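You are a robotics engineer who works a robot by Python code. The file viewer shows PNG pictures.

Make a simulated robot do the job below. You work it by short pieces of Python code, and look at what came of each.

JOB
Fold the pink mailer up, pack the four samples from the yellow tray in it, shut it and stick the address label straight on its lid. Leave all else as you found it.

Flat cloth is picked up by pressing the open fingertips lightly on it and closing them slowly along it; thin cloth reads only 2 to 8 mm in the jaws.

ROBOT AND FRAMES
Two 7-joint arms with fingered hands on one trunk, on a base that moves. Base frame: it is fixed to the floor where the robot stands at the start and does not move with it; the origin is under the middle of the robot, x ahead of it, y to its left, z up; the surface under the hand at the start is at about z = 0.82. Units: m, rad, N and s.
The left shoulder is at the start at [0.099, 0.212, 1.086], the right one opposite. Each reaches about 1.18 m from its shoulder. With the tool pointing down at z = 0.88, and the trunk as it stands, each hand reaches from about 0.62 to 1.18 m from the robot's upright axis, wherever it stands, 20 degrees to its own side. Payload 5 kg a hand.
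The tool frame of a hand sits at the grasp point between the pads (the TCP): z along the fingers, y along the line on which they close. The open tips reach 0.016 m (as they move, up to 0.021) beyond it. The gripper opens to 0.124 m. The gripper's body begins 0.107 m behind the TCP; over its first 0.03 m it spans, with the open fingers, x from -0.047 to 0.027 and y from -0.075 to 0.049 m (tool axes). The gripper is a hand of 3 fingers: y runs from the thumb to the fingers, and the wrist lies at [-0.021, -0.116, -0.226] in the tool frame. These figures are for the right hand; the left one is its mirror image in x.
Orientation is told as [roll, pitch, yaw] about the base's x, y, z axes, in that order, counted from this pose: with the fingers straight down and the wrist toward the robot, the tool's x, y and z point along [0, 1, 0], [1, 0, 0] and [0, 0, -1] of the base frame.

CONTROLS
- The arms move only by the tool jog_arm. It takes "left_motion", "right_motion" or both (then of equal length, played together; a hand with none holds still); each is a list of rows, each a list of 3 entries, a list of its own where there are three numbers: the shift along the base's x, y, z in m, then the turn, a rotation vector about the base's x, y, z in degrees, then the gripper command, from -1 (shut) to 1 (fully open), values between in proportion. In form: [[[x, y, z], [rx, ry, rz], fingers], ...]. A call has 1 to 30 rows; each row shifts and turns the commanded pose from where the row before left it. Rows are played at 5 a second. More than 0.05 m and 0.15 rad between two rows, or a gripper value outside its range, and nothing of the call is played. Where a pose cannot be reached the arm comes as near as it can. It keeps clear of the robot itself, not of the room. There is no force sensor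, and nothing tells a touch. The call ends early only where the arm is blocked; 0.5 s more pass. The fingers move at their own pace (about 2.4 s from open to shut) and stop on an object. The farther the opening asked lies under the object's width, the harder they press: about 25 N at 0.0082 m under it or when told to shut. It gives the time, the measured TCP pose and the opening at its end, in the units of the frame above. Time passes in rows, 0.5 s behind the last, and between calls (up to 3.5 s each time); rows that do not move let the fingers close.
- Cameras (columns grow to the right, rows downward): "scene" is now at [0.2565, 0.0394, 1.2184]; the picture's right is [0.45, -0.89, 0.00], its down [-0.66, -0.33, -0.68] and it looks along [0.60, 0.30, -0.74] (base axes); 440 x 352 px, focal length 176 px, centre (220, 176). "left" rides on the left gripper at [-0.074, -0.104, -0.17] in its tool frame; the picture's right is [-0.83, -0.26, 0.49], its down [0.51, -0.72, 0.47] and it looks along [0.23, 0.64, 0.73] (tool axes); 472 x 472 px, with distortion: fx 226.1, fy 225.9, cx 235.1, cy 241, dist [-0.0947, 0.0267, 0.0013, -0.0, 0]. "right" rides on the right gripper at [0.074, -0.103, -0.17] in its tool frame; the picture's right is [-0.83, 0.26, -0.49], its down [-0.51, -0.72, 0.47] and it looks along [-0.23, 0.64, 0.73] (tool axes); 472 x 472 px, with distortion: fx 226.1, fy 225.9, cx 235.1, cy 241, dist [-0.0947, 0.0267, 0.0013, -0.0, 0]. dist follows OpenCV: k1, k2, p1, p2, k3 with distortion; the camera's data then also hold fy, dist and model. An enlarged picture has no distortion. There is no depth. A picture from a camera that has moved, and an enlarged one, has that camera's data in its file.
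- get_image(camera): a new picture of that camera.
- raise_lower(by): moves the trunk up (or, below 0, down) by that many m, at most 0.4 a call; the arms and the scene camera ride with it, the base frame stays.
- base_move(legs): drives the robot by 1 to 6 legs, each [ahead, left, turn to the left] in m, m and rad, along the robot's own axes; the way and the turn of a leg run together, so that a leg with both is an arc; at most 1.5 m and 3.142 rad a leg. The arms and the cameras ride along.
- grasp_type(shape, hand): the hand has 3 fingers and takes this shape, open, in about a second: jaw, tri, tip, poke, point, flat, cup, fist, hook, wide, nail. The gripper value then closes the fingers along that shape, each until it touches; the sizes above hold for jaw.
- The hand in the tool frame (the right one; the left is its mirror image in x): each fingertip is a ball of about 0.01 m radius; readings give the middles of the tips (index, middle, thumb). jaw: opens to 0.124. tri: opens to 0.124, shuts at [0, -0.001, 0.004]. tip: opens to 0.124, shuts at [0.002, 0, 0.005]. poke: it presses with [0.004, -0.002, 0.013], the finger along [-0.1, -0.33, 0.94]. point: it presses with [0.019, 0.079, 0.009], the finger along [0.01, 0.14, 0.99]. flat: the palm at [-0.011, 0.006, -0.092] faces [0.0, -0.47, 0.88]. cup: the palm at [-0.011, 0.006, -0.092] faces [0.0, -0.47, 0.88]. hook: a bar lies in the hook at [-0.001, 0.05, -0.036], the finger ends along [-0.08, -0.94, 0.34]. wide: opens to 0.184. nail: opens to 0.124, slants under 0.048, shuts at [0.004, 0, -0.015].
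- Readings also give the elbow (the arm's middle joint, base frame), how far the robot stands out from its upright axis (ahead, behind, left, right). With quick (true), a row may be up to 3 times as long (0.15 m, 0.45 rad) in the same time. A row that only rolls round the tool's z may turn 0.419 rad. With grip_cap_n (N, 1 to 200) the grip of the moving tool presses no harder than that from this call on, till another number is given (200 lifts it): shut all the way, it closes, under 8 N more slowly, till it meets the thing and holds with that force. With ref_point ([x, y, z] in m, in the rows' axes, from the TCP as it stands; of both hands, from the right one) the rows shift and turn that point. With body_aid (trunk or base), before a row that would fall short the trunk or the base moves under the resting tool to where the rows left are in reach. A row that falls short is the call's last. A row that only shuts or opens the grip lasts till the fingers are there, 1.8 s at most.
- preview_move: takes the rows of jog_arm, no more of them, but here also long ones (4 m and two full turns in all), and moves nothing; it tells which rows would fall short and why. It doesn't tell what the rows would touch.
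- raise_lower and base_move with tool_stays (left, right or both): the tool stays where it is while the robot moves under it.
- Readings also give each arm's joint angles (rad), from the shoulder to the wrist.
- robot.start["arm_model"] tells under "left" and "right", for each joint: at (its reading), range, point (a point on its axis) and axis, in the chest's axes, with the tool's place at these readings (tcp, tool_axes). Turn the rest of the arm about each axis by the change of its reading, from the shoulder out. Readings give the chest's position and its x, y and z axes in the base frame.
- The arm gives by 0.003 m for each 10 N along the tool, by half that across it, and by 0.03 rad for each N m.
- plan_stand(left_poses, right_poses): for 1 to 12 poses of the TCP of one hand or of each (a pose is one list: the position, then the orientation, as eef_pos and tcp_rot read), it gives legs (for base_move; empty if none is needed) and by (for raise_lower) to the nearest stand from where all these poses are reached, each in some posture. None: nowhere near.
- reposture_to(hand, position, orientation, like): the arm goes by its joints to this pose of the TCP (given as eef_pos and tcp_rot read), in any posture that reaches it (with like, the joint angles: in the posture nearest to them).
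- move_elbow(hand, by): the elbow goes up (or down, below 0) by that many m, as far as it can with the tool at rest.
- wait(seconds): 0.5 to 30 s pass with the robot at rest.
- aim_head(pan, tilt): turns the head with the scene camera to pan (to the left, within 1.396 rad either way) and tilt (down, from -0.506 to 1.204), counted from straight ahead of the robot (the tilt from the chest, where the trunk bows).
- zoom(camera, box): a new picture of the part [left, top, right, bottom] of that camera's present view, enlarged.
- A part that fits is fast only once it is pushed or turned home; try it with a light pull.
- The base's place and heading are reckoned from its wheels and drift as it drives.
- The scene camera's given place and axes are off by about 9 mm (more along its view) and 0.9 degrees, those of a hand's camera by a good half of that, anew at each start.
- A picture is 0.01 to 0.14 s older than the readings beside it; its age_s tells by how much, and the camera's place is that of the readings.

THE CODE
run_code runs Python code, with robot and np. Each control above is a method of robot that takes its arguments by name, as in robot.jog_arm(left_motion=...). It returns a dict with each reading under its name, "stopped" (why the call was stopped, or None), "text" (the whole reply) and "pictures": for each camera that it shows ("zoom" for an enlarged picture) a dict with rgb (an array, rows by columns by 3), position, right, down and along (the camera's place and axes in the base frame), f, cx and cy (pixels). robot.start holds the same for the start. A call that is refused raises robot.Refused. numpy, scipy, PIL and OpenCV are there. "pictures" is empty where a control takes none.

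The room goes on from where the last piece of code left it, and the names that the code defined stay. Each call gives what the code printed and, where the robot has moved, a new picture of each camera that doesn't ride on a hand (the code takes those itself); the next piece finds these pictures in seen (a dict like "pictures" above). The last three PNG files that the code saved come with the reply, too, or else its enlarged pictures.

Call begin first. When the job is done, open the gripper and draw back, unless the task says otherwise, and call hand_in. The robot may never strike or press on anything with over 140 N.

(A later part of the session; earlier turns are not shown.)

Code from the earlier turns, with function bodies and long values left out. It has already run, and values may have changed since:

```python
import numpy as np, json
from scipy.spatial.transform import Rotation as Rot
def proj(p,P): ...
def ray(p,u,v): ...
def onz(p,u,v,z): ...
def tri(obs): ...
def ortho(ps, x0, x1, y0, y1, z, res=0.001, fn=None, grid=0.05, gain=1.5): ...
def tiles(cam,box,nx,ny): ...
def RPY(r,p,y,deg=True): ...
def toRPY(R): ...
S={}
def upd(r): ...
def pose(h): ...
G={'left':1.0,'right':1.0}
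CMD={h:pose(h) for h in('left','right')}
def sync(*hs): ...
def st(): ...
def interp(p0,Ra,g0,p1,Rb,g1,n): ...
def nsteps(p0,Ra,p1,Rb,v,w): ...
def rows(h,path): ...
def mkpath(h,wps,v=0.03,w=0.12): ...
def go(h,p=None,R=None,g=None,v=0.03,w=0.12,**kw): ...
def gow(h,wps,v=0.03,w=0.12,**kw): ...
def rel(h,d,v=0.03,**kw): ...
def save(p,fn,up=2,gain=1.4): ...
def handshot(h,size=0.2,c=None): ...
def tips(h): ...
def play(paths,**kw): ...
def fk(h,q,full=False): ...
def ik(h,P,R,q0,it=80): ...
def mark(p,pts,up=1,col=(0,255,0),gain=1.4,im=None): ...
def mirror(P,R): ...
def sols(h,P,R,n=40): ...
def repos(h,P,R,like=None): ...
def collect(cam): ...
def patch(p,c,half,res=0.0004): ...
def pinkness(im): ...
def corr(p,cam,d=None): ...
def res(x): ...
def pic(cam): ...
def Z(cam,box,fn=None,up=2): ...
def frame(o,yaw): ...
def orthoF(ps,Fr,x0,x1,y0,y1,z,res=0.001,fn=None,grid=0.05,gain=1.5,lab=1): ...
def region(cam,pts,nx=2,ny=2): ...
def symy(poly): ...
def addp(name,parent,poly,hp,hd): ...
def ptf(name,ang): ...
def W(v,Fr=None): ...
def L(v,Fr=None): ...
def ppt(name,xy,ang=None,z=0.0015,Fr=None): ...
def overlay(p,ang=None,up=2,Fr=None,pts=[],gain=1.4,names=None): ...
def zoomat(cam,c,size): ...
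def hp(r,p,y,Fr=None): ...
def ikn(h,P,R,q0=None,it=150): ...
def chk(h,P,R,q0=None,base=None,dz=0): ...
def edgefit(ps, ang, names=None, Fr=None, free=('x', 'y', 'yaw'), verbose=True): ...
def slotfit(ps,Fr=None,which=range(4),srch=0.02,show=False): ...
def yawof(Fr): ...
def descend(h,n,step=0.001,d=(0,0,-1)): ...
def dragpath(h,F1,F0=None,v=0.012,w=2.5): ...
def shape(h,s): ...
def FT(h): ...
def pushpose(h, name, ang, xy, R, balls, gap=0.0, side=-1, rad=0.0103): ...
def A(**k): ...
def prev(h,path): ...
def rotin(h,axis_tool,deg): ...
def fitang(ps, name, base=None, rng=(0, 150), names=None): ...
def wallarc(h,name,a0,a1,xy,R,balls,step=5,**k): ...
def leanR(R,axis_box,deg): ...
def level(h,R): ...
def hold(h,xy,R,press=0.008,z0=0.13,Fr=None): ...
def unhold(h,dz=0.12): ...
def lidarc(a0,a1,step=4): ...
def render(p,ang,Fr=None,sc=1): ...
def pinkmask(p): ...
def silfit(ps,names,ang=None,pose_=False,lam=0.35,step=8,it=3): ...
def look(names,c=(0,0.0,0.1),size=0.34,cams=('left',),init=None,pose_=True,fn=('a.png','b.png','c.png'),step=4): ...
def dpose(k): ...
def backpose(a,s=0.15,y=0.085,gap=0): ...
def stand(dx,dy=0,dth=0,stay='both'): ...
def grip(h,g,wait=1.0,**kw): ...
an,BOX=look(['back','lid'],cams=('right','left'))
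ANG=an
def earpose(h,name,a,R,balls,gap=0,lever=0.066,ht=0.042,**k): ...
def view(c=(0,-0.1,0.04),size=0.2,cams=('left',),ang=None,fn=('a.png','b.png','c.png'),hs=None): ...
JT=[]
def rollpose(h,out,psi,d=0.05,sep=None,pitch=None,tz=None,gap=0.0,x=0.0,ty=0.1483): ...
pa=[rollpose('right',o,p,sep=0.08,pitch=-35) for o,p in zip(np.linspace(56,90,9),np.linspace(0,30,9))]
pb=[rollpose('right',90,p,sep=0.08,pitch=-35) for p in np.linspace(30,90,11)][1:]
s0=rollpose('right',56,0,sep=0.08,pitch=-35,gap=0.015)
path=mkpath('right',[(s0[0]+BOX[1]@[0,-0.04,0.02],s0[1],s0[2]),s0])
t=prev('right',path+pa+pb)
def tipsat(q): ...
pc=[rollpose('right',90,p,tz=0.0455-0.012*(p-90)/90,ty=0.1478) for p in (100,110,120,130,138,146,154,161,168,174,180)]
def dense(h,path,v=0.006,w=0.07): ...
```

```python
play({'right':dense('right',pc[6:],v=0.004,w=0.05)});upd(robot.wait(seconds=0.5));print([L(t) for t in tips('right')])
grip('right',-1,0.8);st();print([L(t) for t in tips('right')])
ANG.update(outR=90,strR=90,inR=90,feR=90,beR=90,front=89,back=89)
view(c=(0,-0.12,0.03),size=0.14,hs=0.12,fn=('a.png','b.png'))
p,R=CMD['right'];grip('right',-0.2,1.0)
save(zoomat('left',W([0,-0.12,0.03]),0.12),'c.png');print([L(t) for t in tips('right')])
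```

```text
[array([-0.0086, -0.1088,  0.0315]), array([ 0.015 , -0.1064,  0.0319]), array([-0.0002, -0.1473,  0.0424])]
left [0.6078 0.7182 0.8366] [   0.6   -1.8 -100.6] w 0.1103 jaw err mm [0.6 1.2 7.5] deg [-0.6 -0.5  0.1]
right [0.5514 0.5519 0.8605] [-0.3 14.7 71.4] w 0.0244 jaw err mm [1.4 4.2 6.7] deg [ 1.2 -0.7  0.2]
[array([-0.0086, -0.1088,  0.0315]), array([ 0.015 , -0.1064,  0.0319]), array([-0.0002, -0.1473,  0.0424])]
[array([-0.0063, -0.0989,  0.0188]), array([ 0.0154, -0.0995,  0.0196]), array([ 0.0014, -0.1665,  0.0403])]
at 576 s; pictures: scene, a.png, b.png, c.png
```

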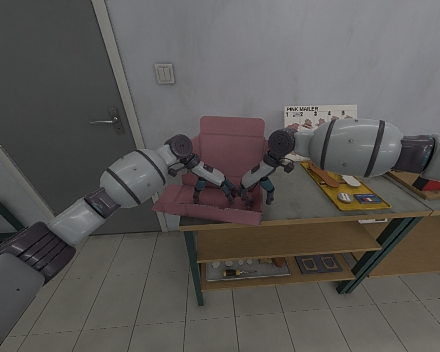

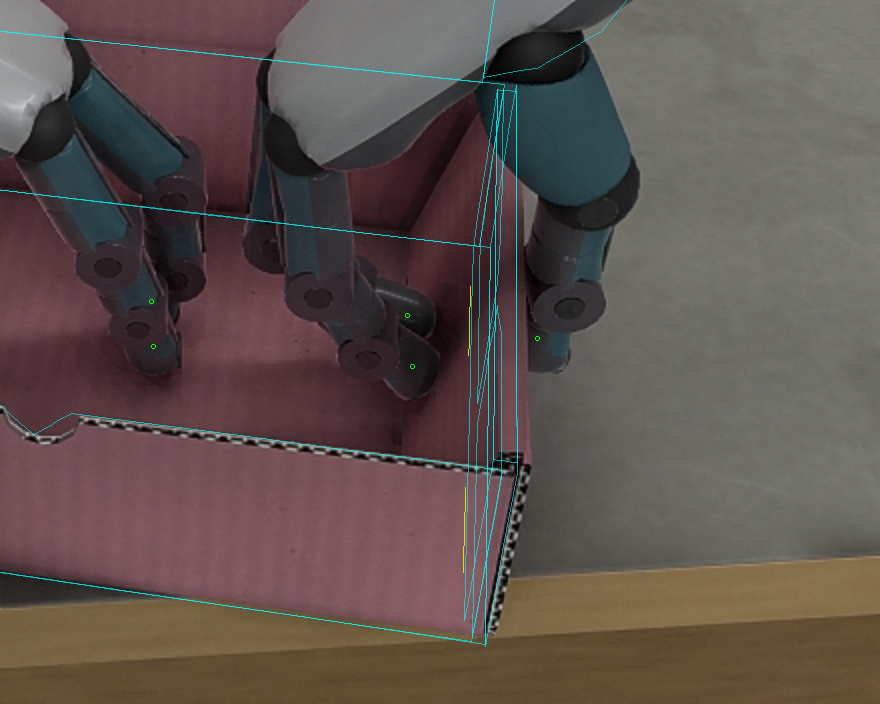

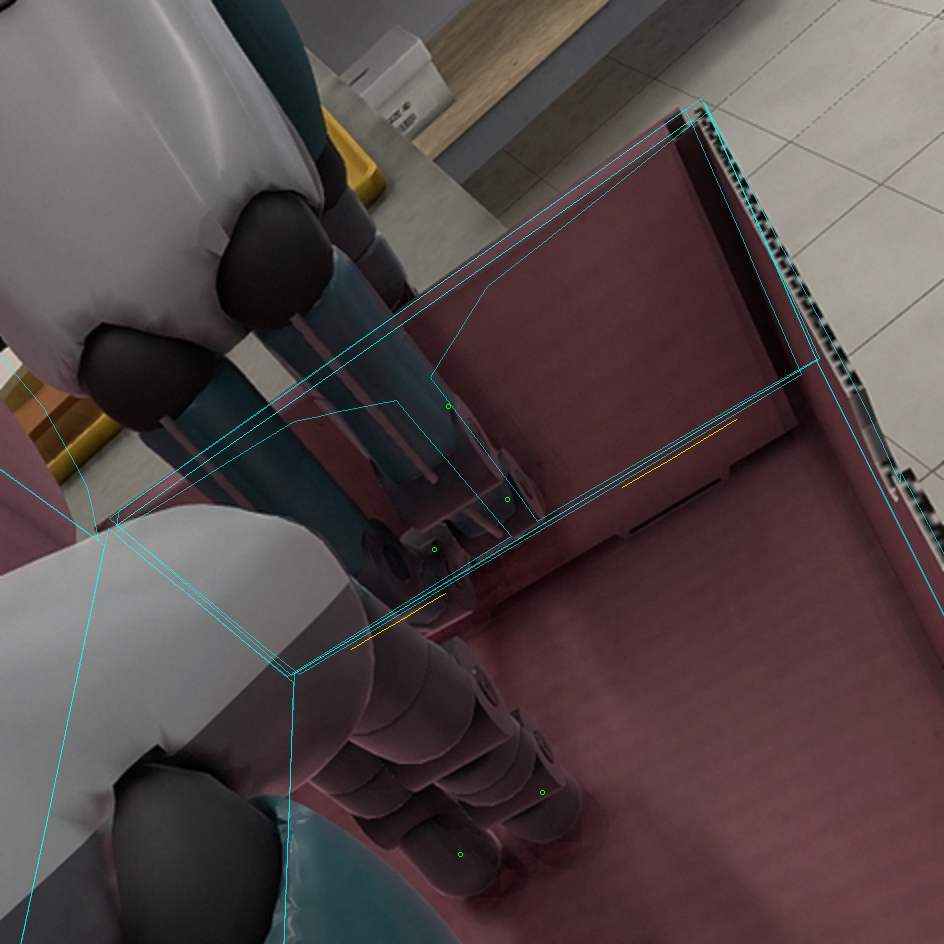

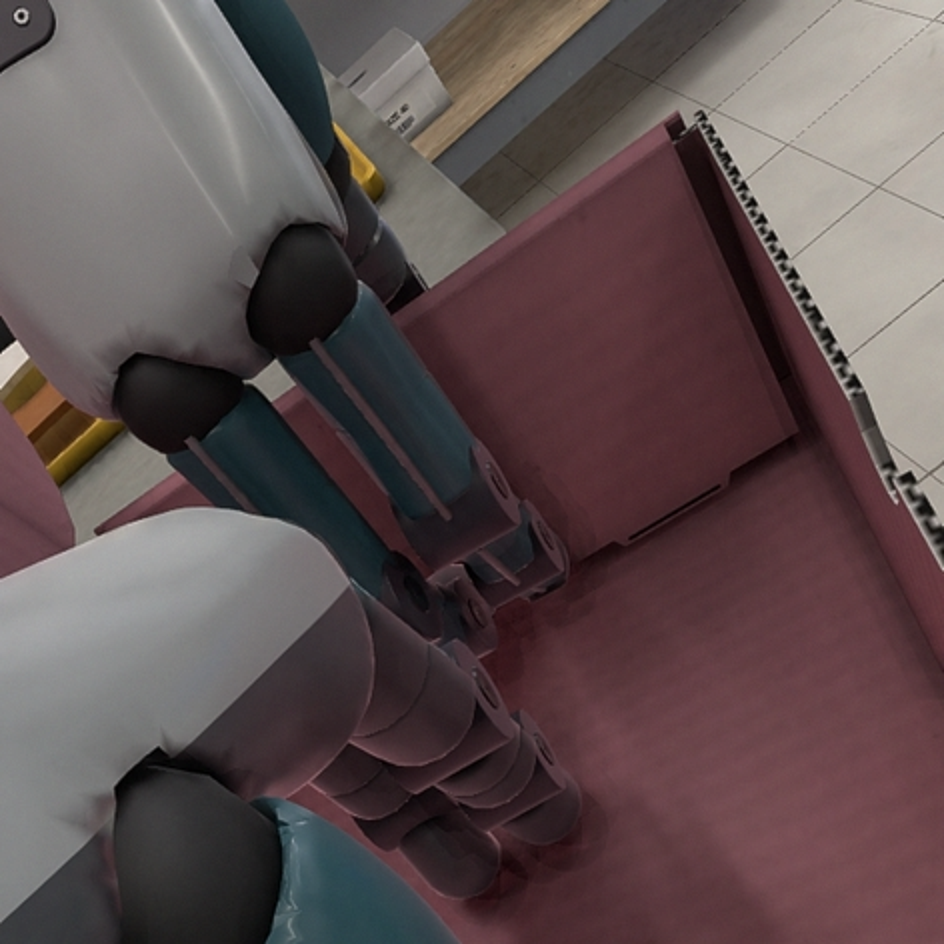

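```python
R=hp(0,12,90);Pc=W([0,-0.131,0.0335])
go('right',Pc,R,v=0.003);print([L(t) for t in tips('right')])
for g in(-0.5,-0.7,-0.85,-1):
    go('right',CMD['right'][0]+[0,0,0.0008],g=g,grip_cap_n=30);upd(robot.wait(seconds=0.5))
    print(g,S['right_width'],[L(t) for t in tips('right')],((pose('right')[0]-CMD['right'][0])*1e3).round(1))
view(c=(0,-0.12,0.03),size=0.12,hs=0.1,fn=('a.png','b.png'))
```

```text
[array([-0.008 , -0.0983,  0.0189]), array([ 0.0151, -0.0979,  0.0197]), array([-0.0004, -0.1673,  0.0357])]
-0.5 0.0307 [array([-0.0108, -0.1048,  0.0232]), array([ 0.0137, -0.1045,  0.0223]), array([-0.0021, -0.1567,  0.0343])] [-1.5  1.5 -0.9]
-0.7 0.0274 [array([-0.0105, -0.1052,  0.024 ]), array([ 0.0143, -0.1045,  0.0231]), array([-0.0027, -0.1496,  0.0349])] [-1.5  1.7 -1.5]
-0.85 0.0274 [array([-0.0105, -0.1053,  0.0241]), array([ 0.0143, -0.1045,  0.0232]), array([-0.0026, -0.1497,  0.035 ])] [-1.5  1.6 -2.2]
-1 0.0273 [array([-0.0106, -0.1045,  0.0247]), array([ 0.0142, -0.1037,  0.0238]), array([-0.0027, -0.1489,  0.0356])] [-1.3  2.4 -2.4]
at 589 s; pictures: scene, a.png, b.png
```

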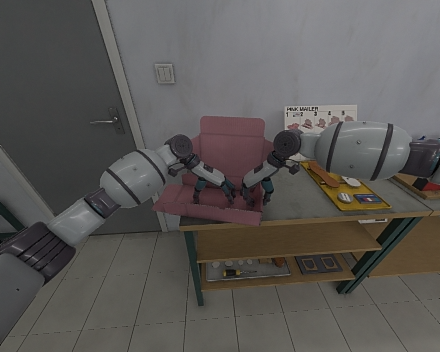

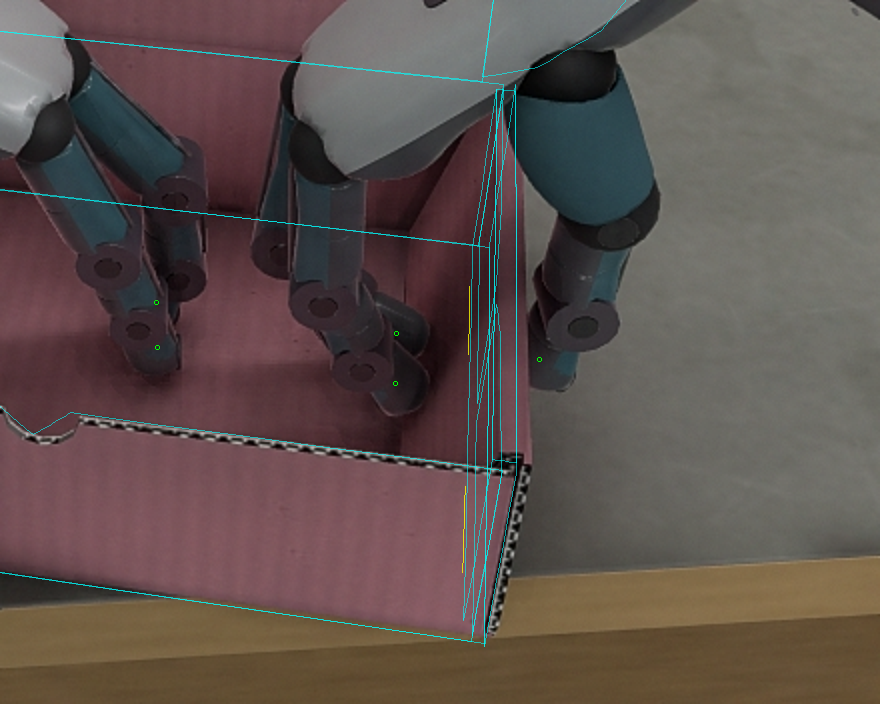

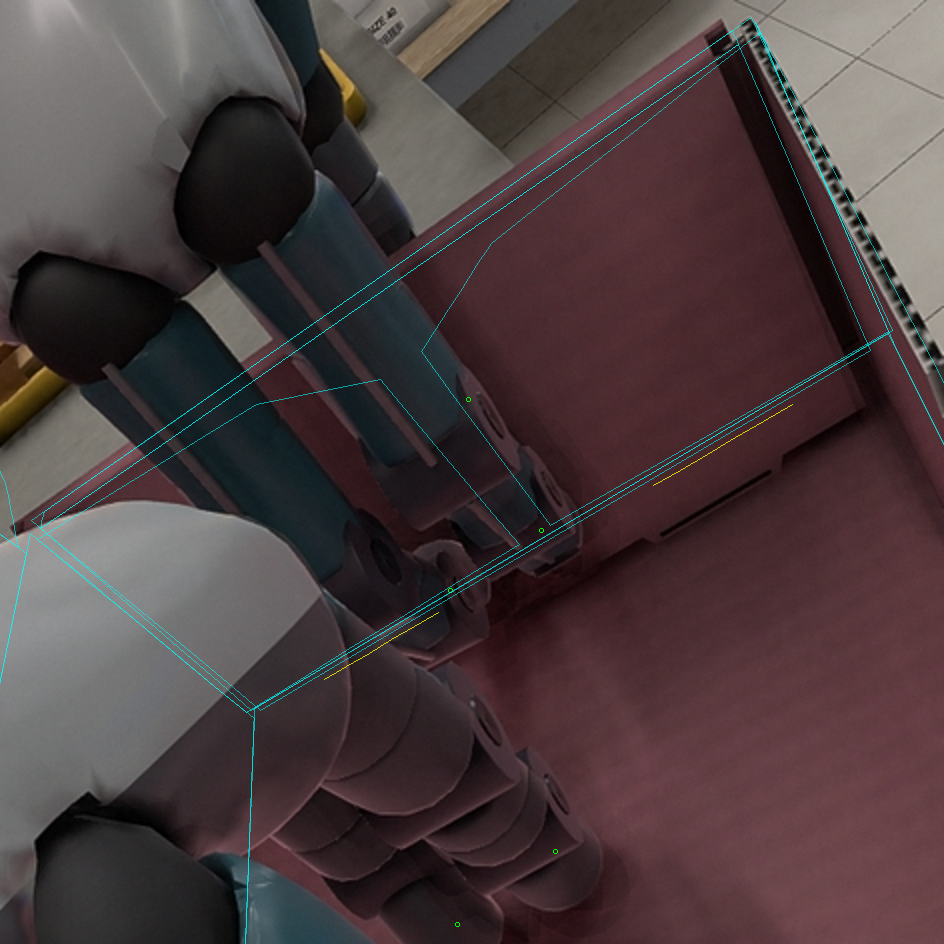

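```python
save(zoomat('left',W([-0.05,-0.11,0.005]),0.04),'a.png',gain=2.5)
save(zoomat('scene',W([-0.09,-0.13,0.06]),0.04),'b.png',gain=2.0)
save(pic('right'),'c.png',gain=1.6)
```

```text
at 592 s; pictures: a.png, b.png, c.png
```

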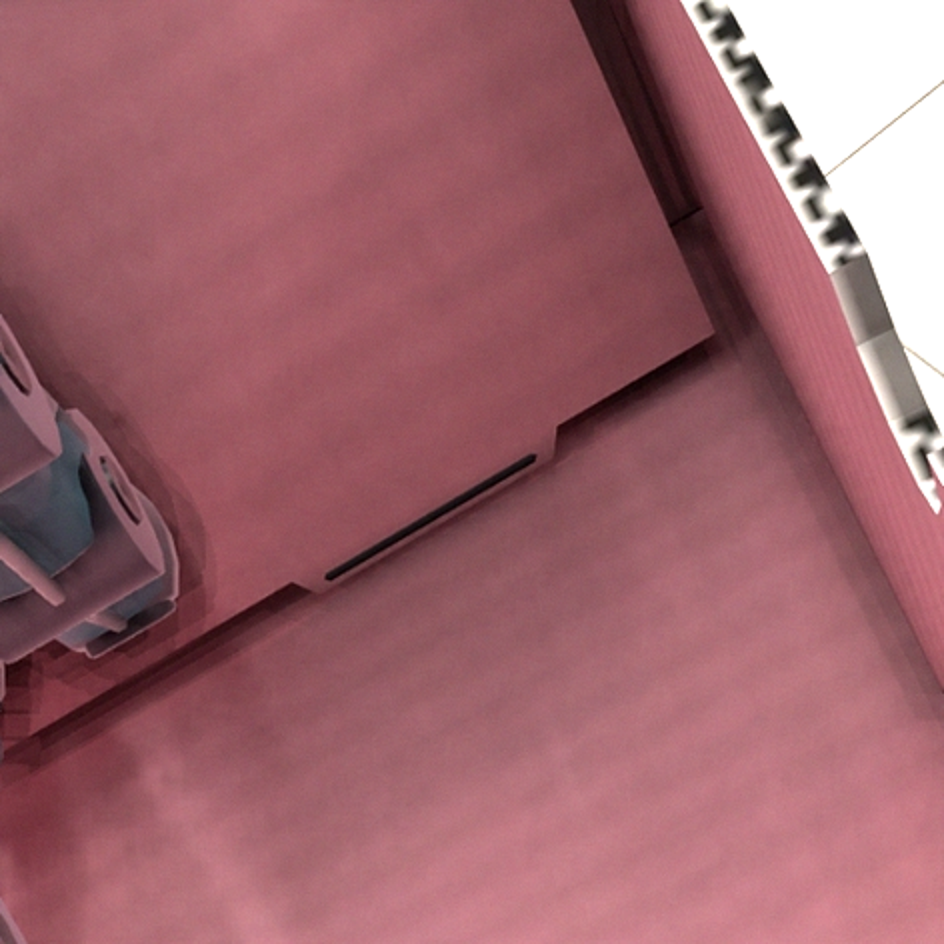

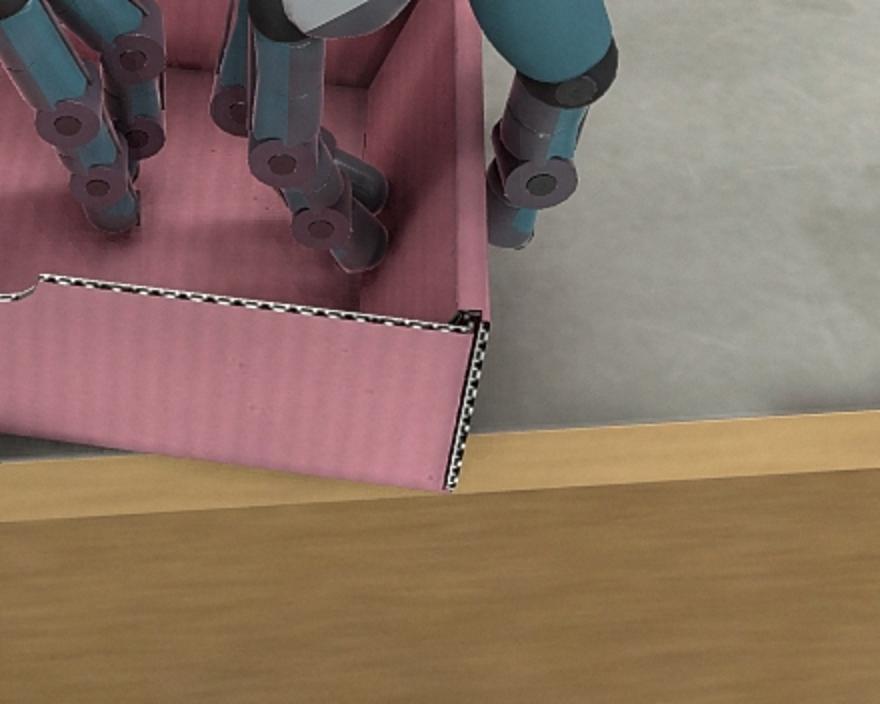

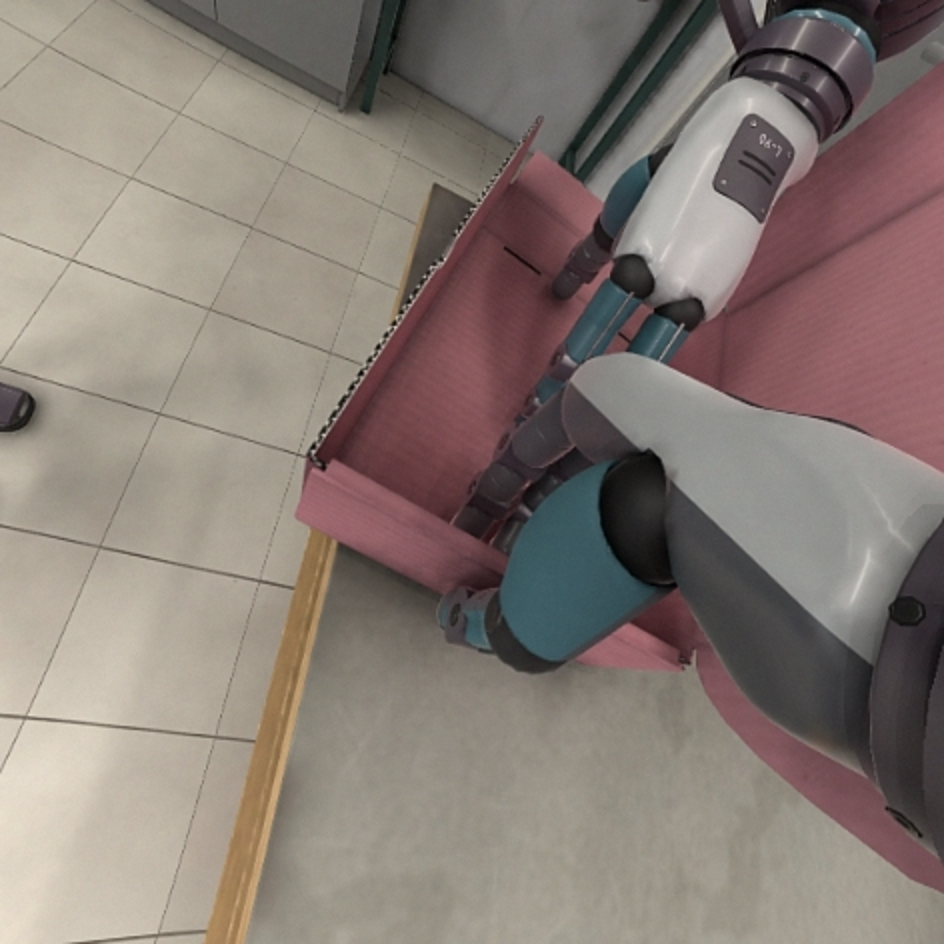

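```python
play({'right':dense('right',[pc[6],pc[4],pc[2],pc[0],rollpose('right',90,85,sep=0.095,pitch=-30,gap=0.005)])},grip_cap_n=200)
gow('right',[(CMD['right'][0]+BOX[1]@[0,-0.02,0.06],None,0.5),(W([-0.02,-0.36,0.14]),hp(0,0,90))])
shape('right','flat')
vs=view(c=(0,-0.1,0.04),size=0.15,ang=A(outR=85,strR=60,inR=60),hs=0.14)
save(zoomat('scene',W([-0.09,-0.13,0.06]),0.04),'c.png',gain=2.0)
```

```text
at 603 s; pictures: scene, a.png, b.png, c.png
```

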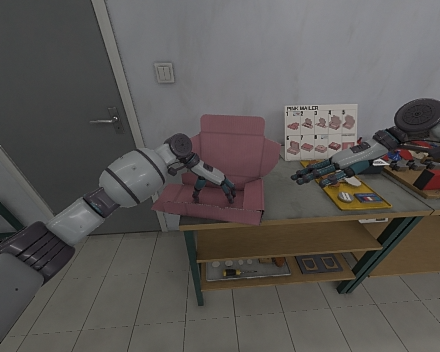

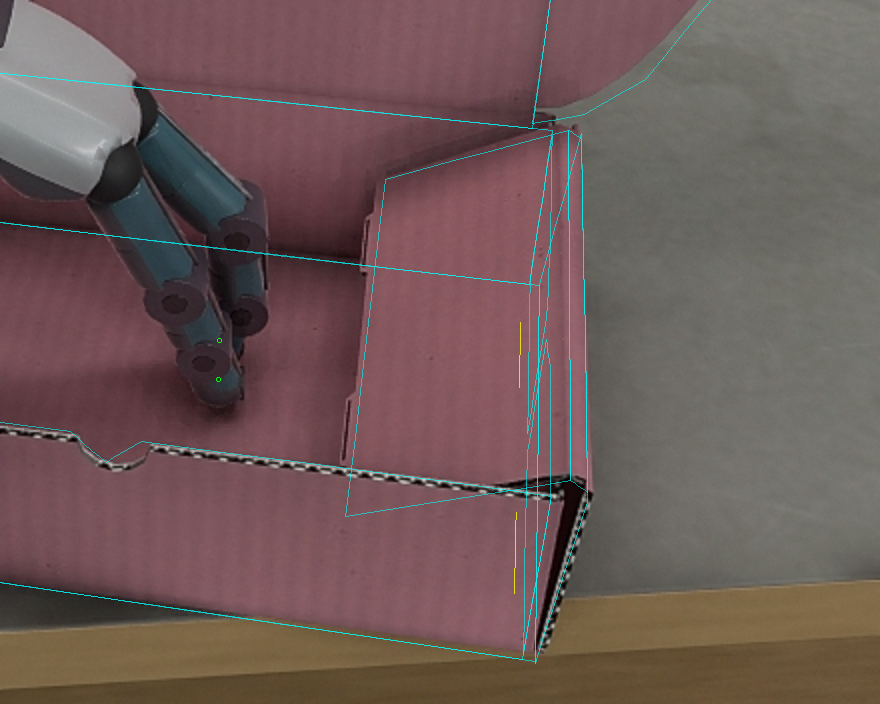

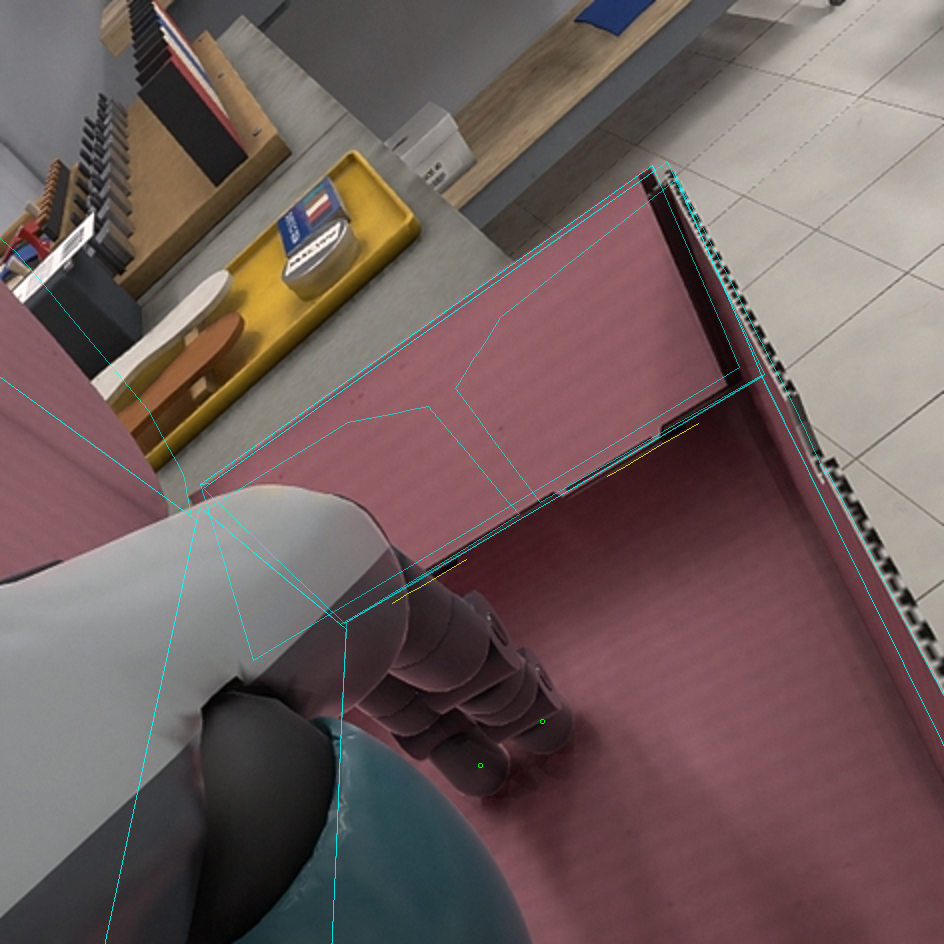

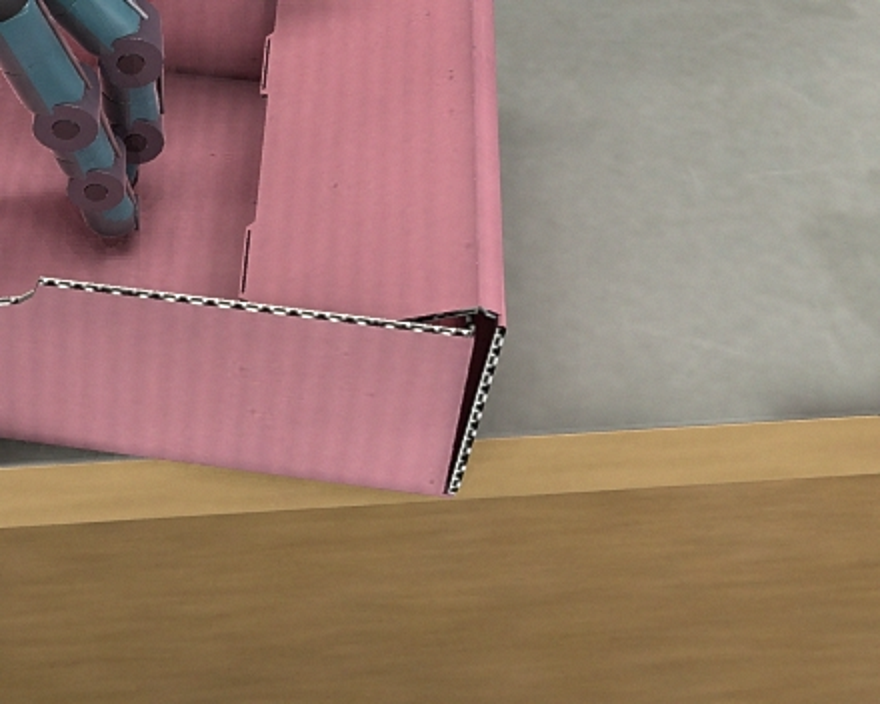

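```python
ANG.update(outR=84,strR=61,inR=61,front=86,back=86)
unhold('left',0.1);go('left',W([-0.01,0.14,0.13]),hp(0,0,-90));shape('left','flat');upd(robot.wait(seconds=1.5))
an,BOX=look(['lid'],cams=('right',),fn=('c.png',),step=2);ANG=an
ml=FT('left')[1];mr=FT('right')[1];print(ml,mr)
RLp=hp(0,0,-91);RRp=hp(0,0,89)
def blk(h,n,out,R,m,gap=0,ht=0.042,x=0.004):
    sy=1 if n=='L' else -1
    return (pushpose(h,'out'+n,A(**{'out'+n:out}),(x,sy*(0.1365+ht)),R,m,gap=gap),R,1)
def inn(h,n,out,psi,R,m,d,gap=0,x=0.004):
    sy=1 if n=='L' else -1
    return (pushpose(h,'in'+n,A(**{'out'+n:out,'str'+n:psi/2,'in'+n:psi/2}),(x,sy*(0.2165+d)),R,m,gap=gap),R,1)
b0=blk('right','R',84,RRp,mr,gap=0.002);i0=inn('left','R',84,122,RLp,ml,0.052,gap=0.004)
pr=mkpath('right',[(b0[0]+BOX[1]@[0,-0.04,0.0],RRp),b0],v=0.02)
pl=mkpath('left',[(i0[0]+BOX[1]@[0,0.02,0.03],RLp),i0],v=0.02)
i1=inn('left','R',90,180,RLp,ml,0.058)
print(prev('right',pr),prev('left',pl+[i1]));print([L(i1[0]+RLp@t) for t in FT('left')])
play({'right':pr});play({'left':pl});upd(robot.wait(seconds=0.5));st()
view(c=(0,-0.08,0.04),size=0.17,fn=('a.png','b.png'))
```

```text
{'lid': -1.8} (array([0.5952, 0.6704, 0.8205]), np.float64(-17.87))
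[ 0.0152  0.131  -0.0236] [-0.0155  0.1297 -0.0244]
every row is in reach every row is in reach
[array([-0.0271, -0.1024,  0.0209]), array([ 0.004 , -0.1182,  0.017 ]), array([-0.061 , -0.0548,  0.0494])]
left [0.6008 0.7182 0.8655] [  -0.3   -0.2 -108.6] w 0.0 flat err mm [-0.   1.2 -1.1] deg [-0.1  0.3  0.2]
right [0.4946 0.4056 0.8386] [ 0.1 -0.1 71.2] w 0.0001 flat err mm [-0.3  1.3  0.7] deg [0.1 0.  0. ]
at 616 s; pictures: scene, c.png, a.png, b.png
```

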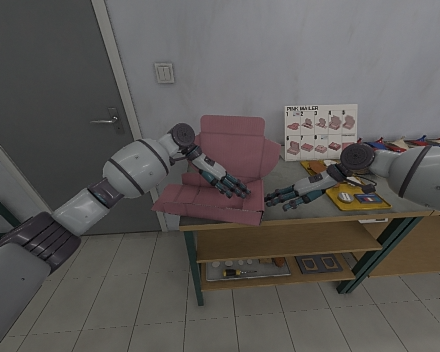

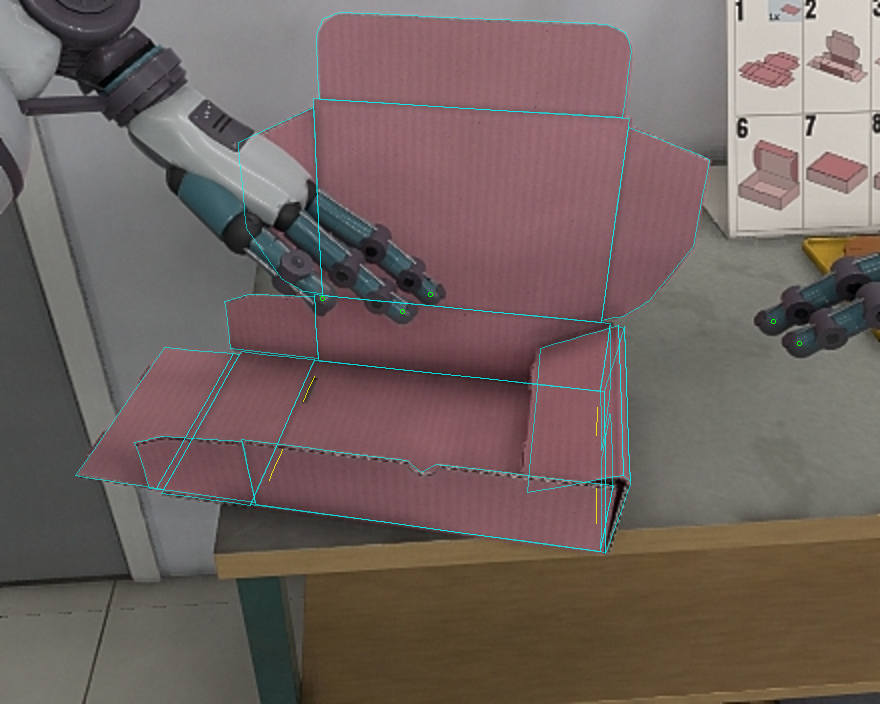

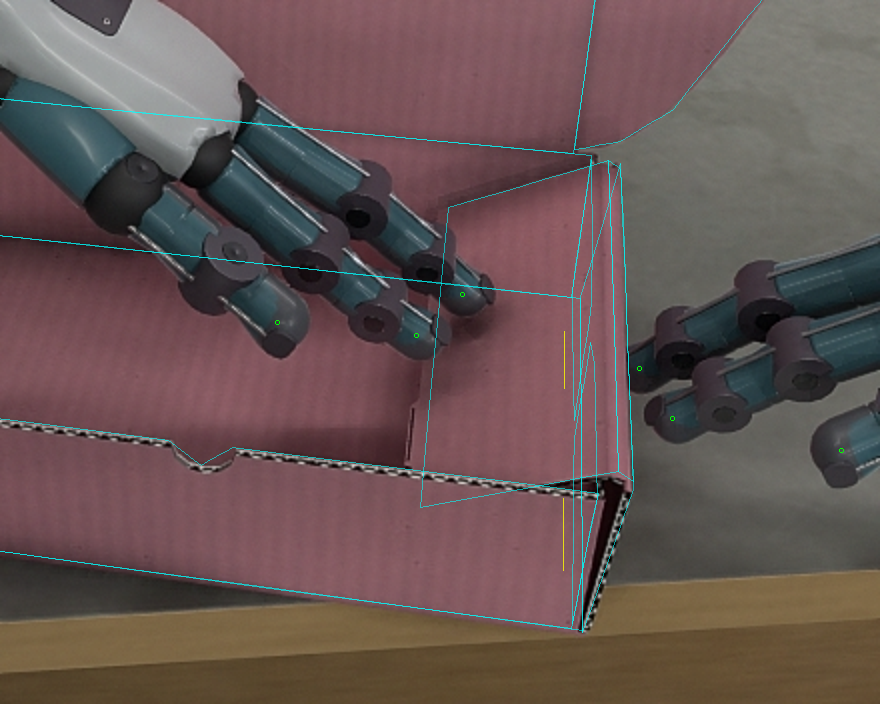

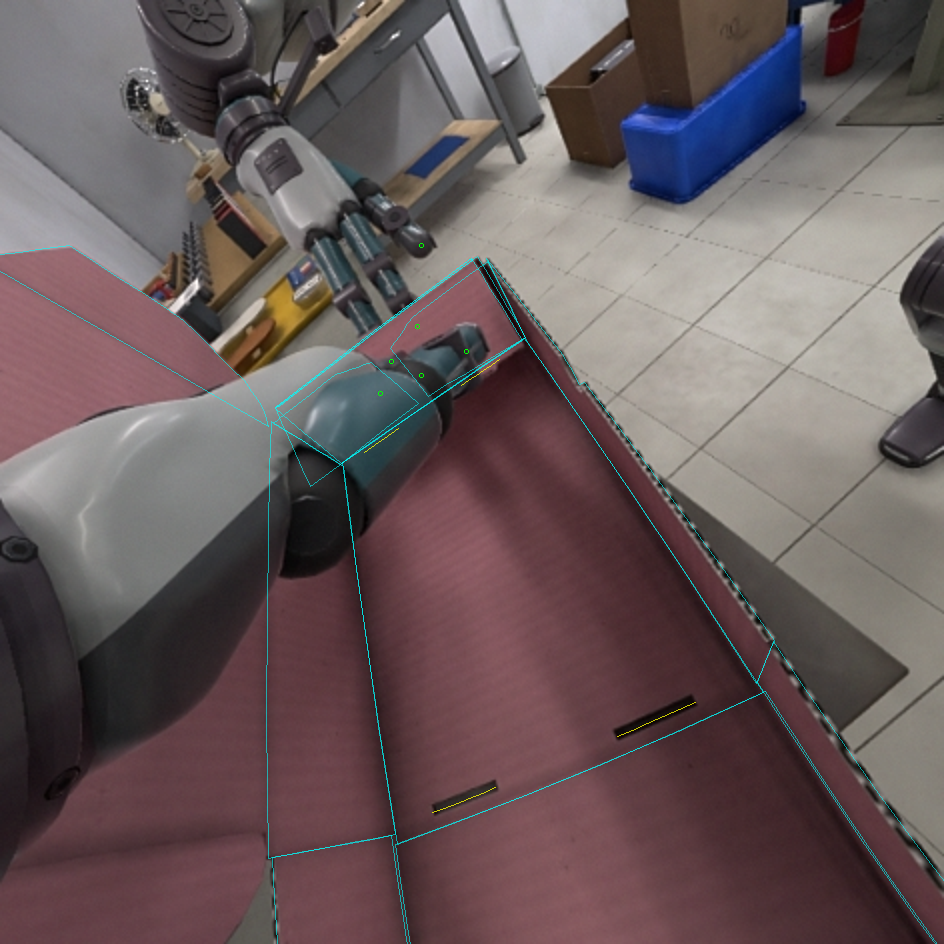

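```python
ks=np.linspace(0,1,14)
pl=[inn('left','R',84+6*min(1,k*2),122+42*k,RLp,ml,0.052+0.006*k) for k in ks]
pr=[blk('right','R',84+6.5*min(1,k*2),RRp,mr) for k in ks]
play({'left':pl,'right':pr});upd(robot.wait(seconds=0.5))
def rep():
    a=L(tips('left')[1]);b=L(tips('right')[1])
    e={h:((pose(h)[0]-CMD[h][0])@BOX[1]*1e3).round(1) for h in CMD};r={h:(Rot.from_matrix(pose(h)[1]@CMD[h][1].T).as_rotvec(degrees=True)@BOX[1]).round(1) for h in CMD}
    print('L',a,'R',b,'gap %.4f'%abs(a[1]-b[1]),'err',e['left'],e['right'],'rot',r['left'],r['right'])
rep()
def both(dl,dr,n=2):
    play({h:interp(CMD[h][0],CMD[h][1],G[h],CMD[h][0]+BOX[1]@np.array(d,float),CMD[h][1],G[h],n) for h,d in(('left',dl),('right',dr))})
for k in range(4):
    both([0,-0.004,0],[0,0.0015,0]);rep()
view(c=(0,-0.1,0.04),size=0.14,ang=A(outR=90,strR=90,inR=90,front=89,back=89),fn=('a.png','b.png'),hs=0.12)
```

```text
L [ 0.0035 -0.0991  0.0243] R [ 0.0032 -0.1488  0.0452] gap 0.0497 err [-0.7  2.4  0.3] [-0.2 -1.6  0.6] rot [-0.5  0.1  0.2] [ 0.1 -0.   0. ]
L [ 0.0049 -0.102   0.024 ] R [ 0.0032 -0.1505  0.0447] gap 0.0486 err [-0.2  2.6  1.3] [-0.9 -2.4  1.5] rot [-0.8  0.1  0.5] [ 0.5  0.1 -0.3]
L [ 0.0064 -0.1025  0.0246] R [ 0.0034 -0.151   0.0422] gap 0.0485 err [0.5 5.  1. ] [-1.3 -4.2  1. ] rot [-1.2  0.1  0.8] [ 1.  -0.  -0.4]
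L [ 0.0056 -0.1062  0.0222] R [ 0.0044 -0.151   0.0428] gap 0.0448 err [ 0.1  5.7 -0.4] [-0.9 -5.3 -1.2] rot [-0.9  0.2  0.7] [ 1.   0.  -0.6]
L [ 0.0057 -0.1096  0.0266] R [ 0.0041 -0.147   0.0422] gap 0.0373 err [ 0.7  7.3 -1.9] [-1.1 -4.5 -1.9] rot [-0.7  0.2  0.7] [ 0.9  0.  -0.5]
at 624 s; pictures: scene, a.png, b.png
```

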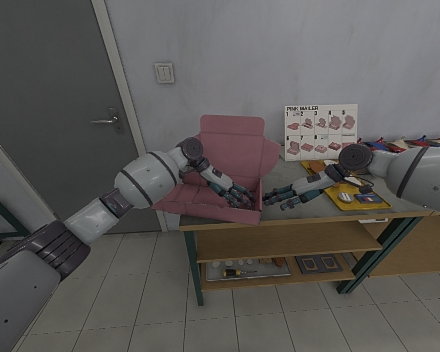

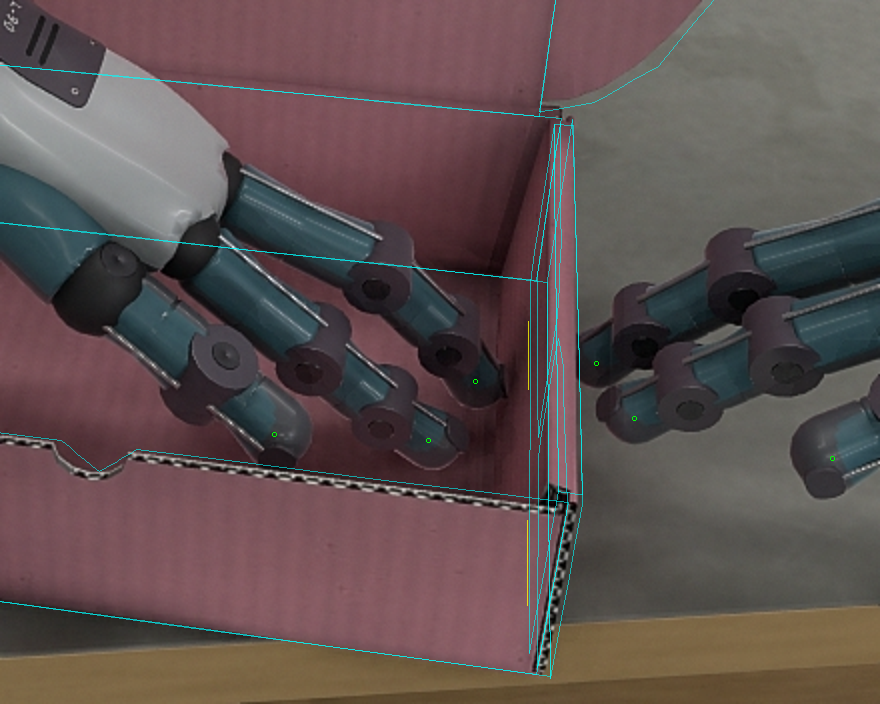

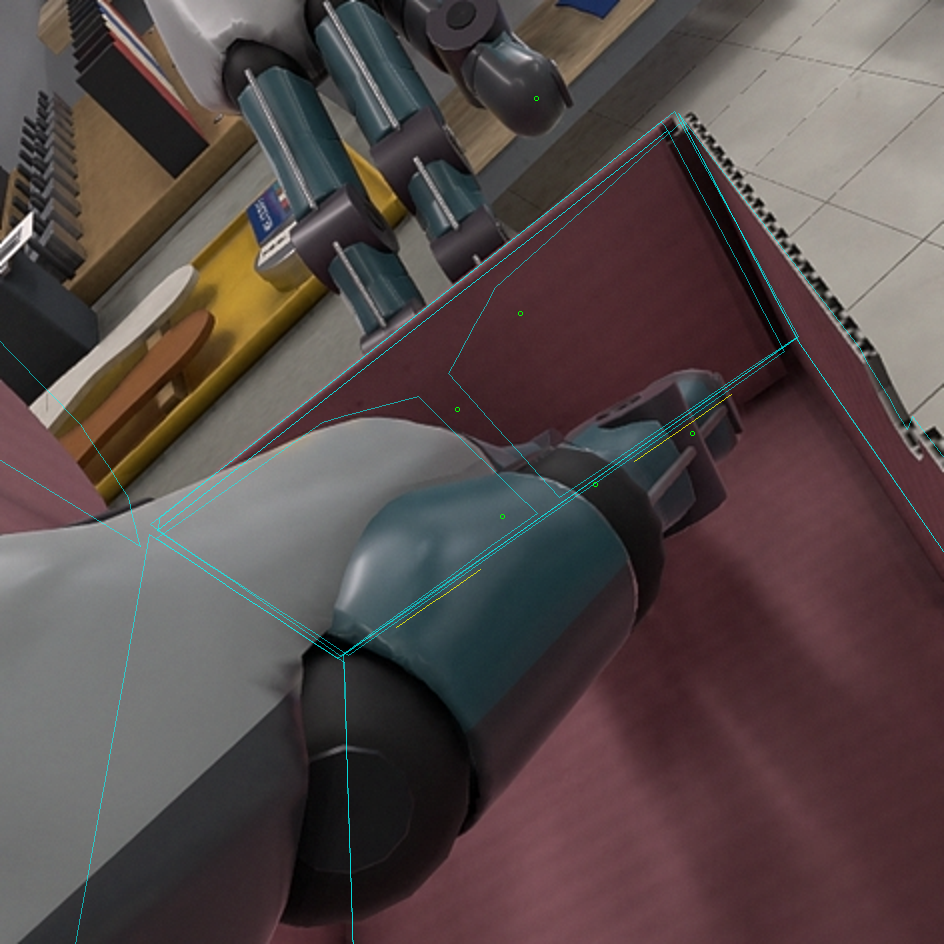

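```python
for k in range(3):
    both([0,-0.003,0],[0,0.0,0]);rep()
view(c=(0,-0.1,0.04),size=0.14,ang=A(outR=90,strR=90,inR=90,front=89,back=89),fn=('a.png','b.png'),hs=0.12)
```

```text
L [ 0.0071 -0.1131  0.0261] R [ 0.0046 -0.145   0.0427] gap 0.0319 err [ 0.7  7.2 -0.1] [-1.1 -5.  -2.4] rot [-0.9  0.2  0.7] [ 0.8  0.  -0.6]
L [ 0.0065 -0.1164  0.0236] R [ 0.0034 -0.1461  0.0423] gap 0.0297 err [ 0.7  7.3 -0.1] [-1.  -4.7 -2.1] rot [-0.7  0.3  0.7] [ 0.8  0.  -0.6]
L [ 0.0051 -0.1176  0.0211] R [ 0.0043 -0.1488  0.0432] gap 0.0312 err [-0.7  8.4 -1. ] [-0.2 -5.5 -0.9] rot [-0.6  0.2  0.9] [ 1.1  0.1 -0.6]
at 627 s; pictures: scene, a.png, b.png
```

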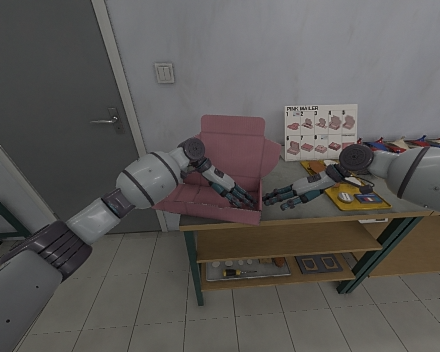

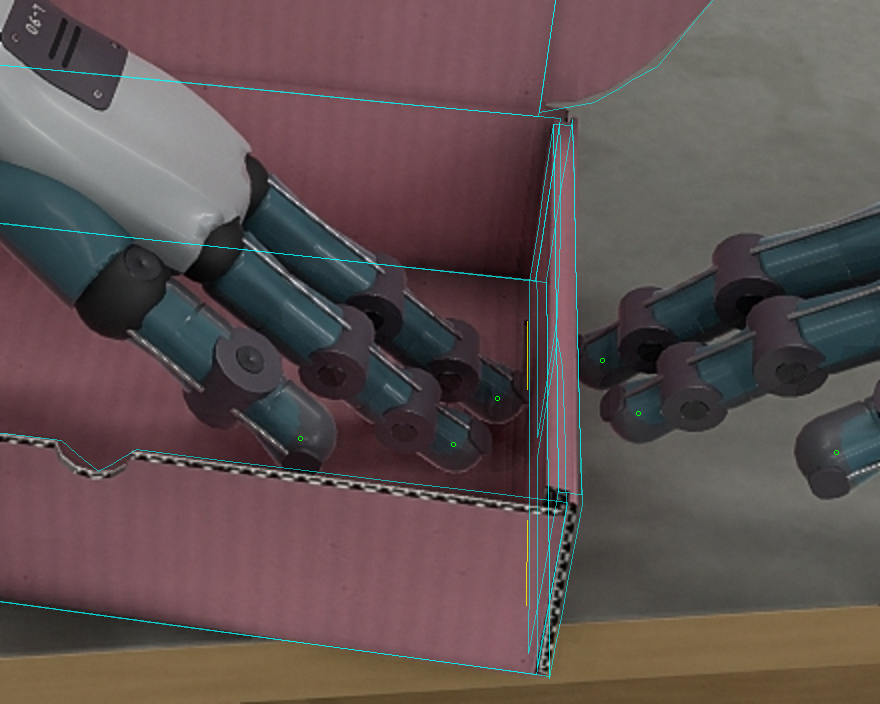

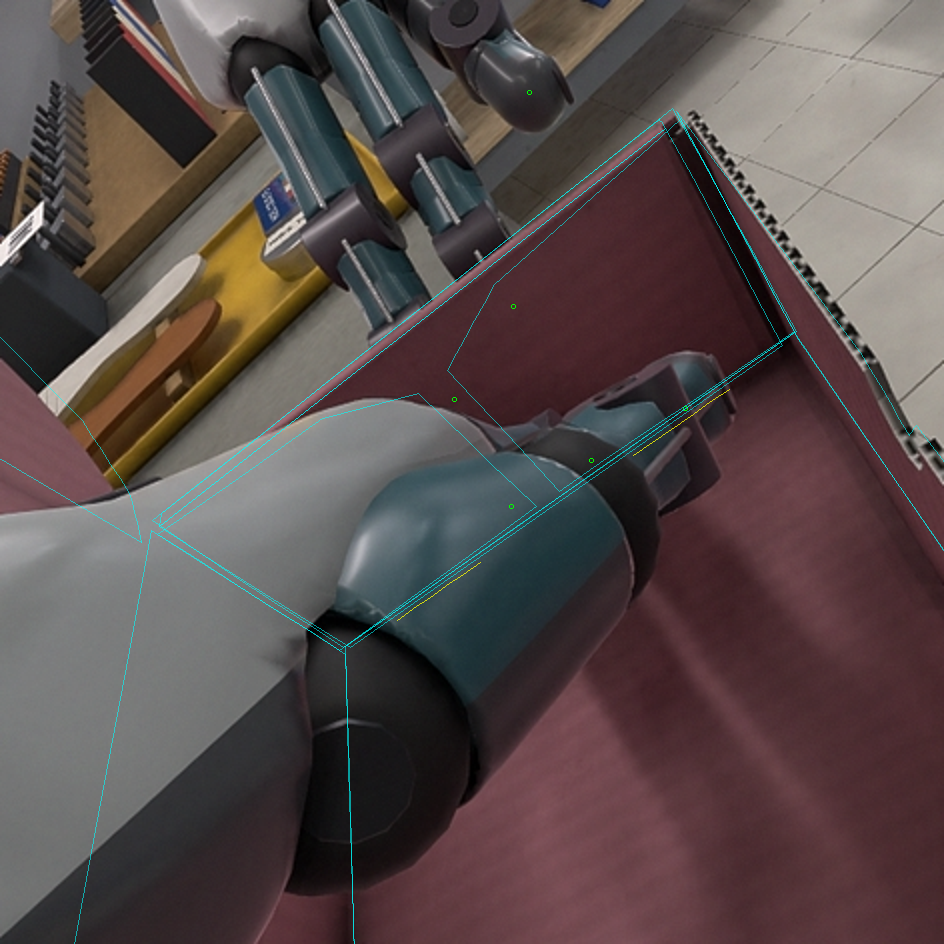

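```python
both([0,0.010,0],[0,-0.006,0],5);rep()
both([0,0.02,0.002],[0,-0.015,0],5);upd(robot.wait(seconds=0.5))
both([0,0.06,0.05],[0,-0.04,0.03],5);upd(robot.wait(seconds=1))
vs=view(c=(0,-0.1,0.04),size=0.14,ang=A(outR=90,strR=90,inR=90,front=89,back=89),fn=('a.png',),hs=0.12)
save(zoomat('left',W([-0.03,-0.125,0.02]),0.08),'b.png',gain=2.2);save(zoomat('scene',W([0.0,-0.13,0.04]),0.04),'c.png',gain=2.0)
```

```text
L [ 0.0067 -0.1152  0.0289] R [ 0.0037 -0.1458  0.0495] gap 0.0306 err [ 1.8  4.4 -0.9] [-0.6 -2.8 -0.4] rot [-0.6 -0.2  0.6] [ 0.5  0.1 -0.3]
at 633 s; pictures: scene, a.png, b.png, c.png
```

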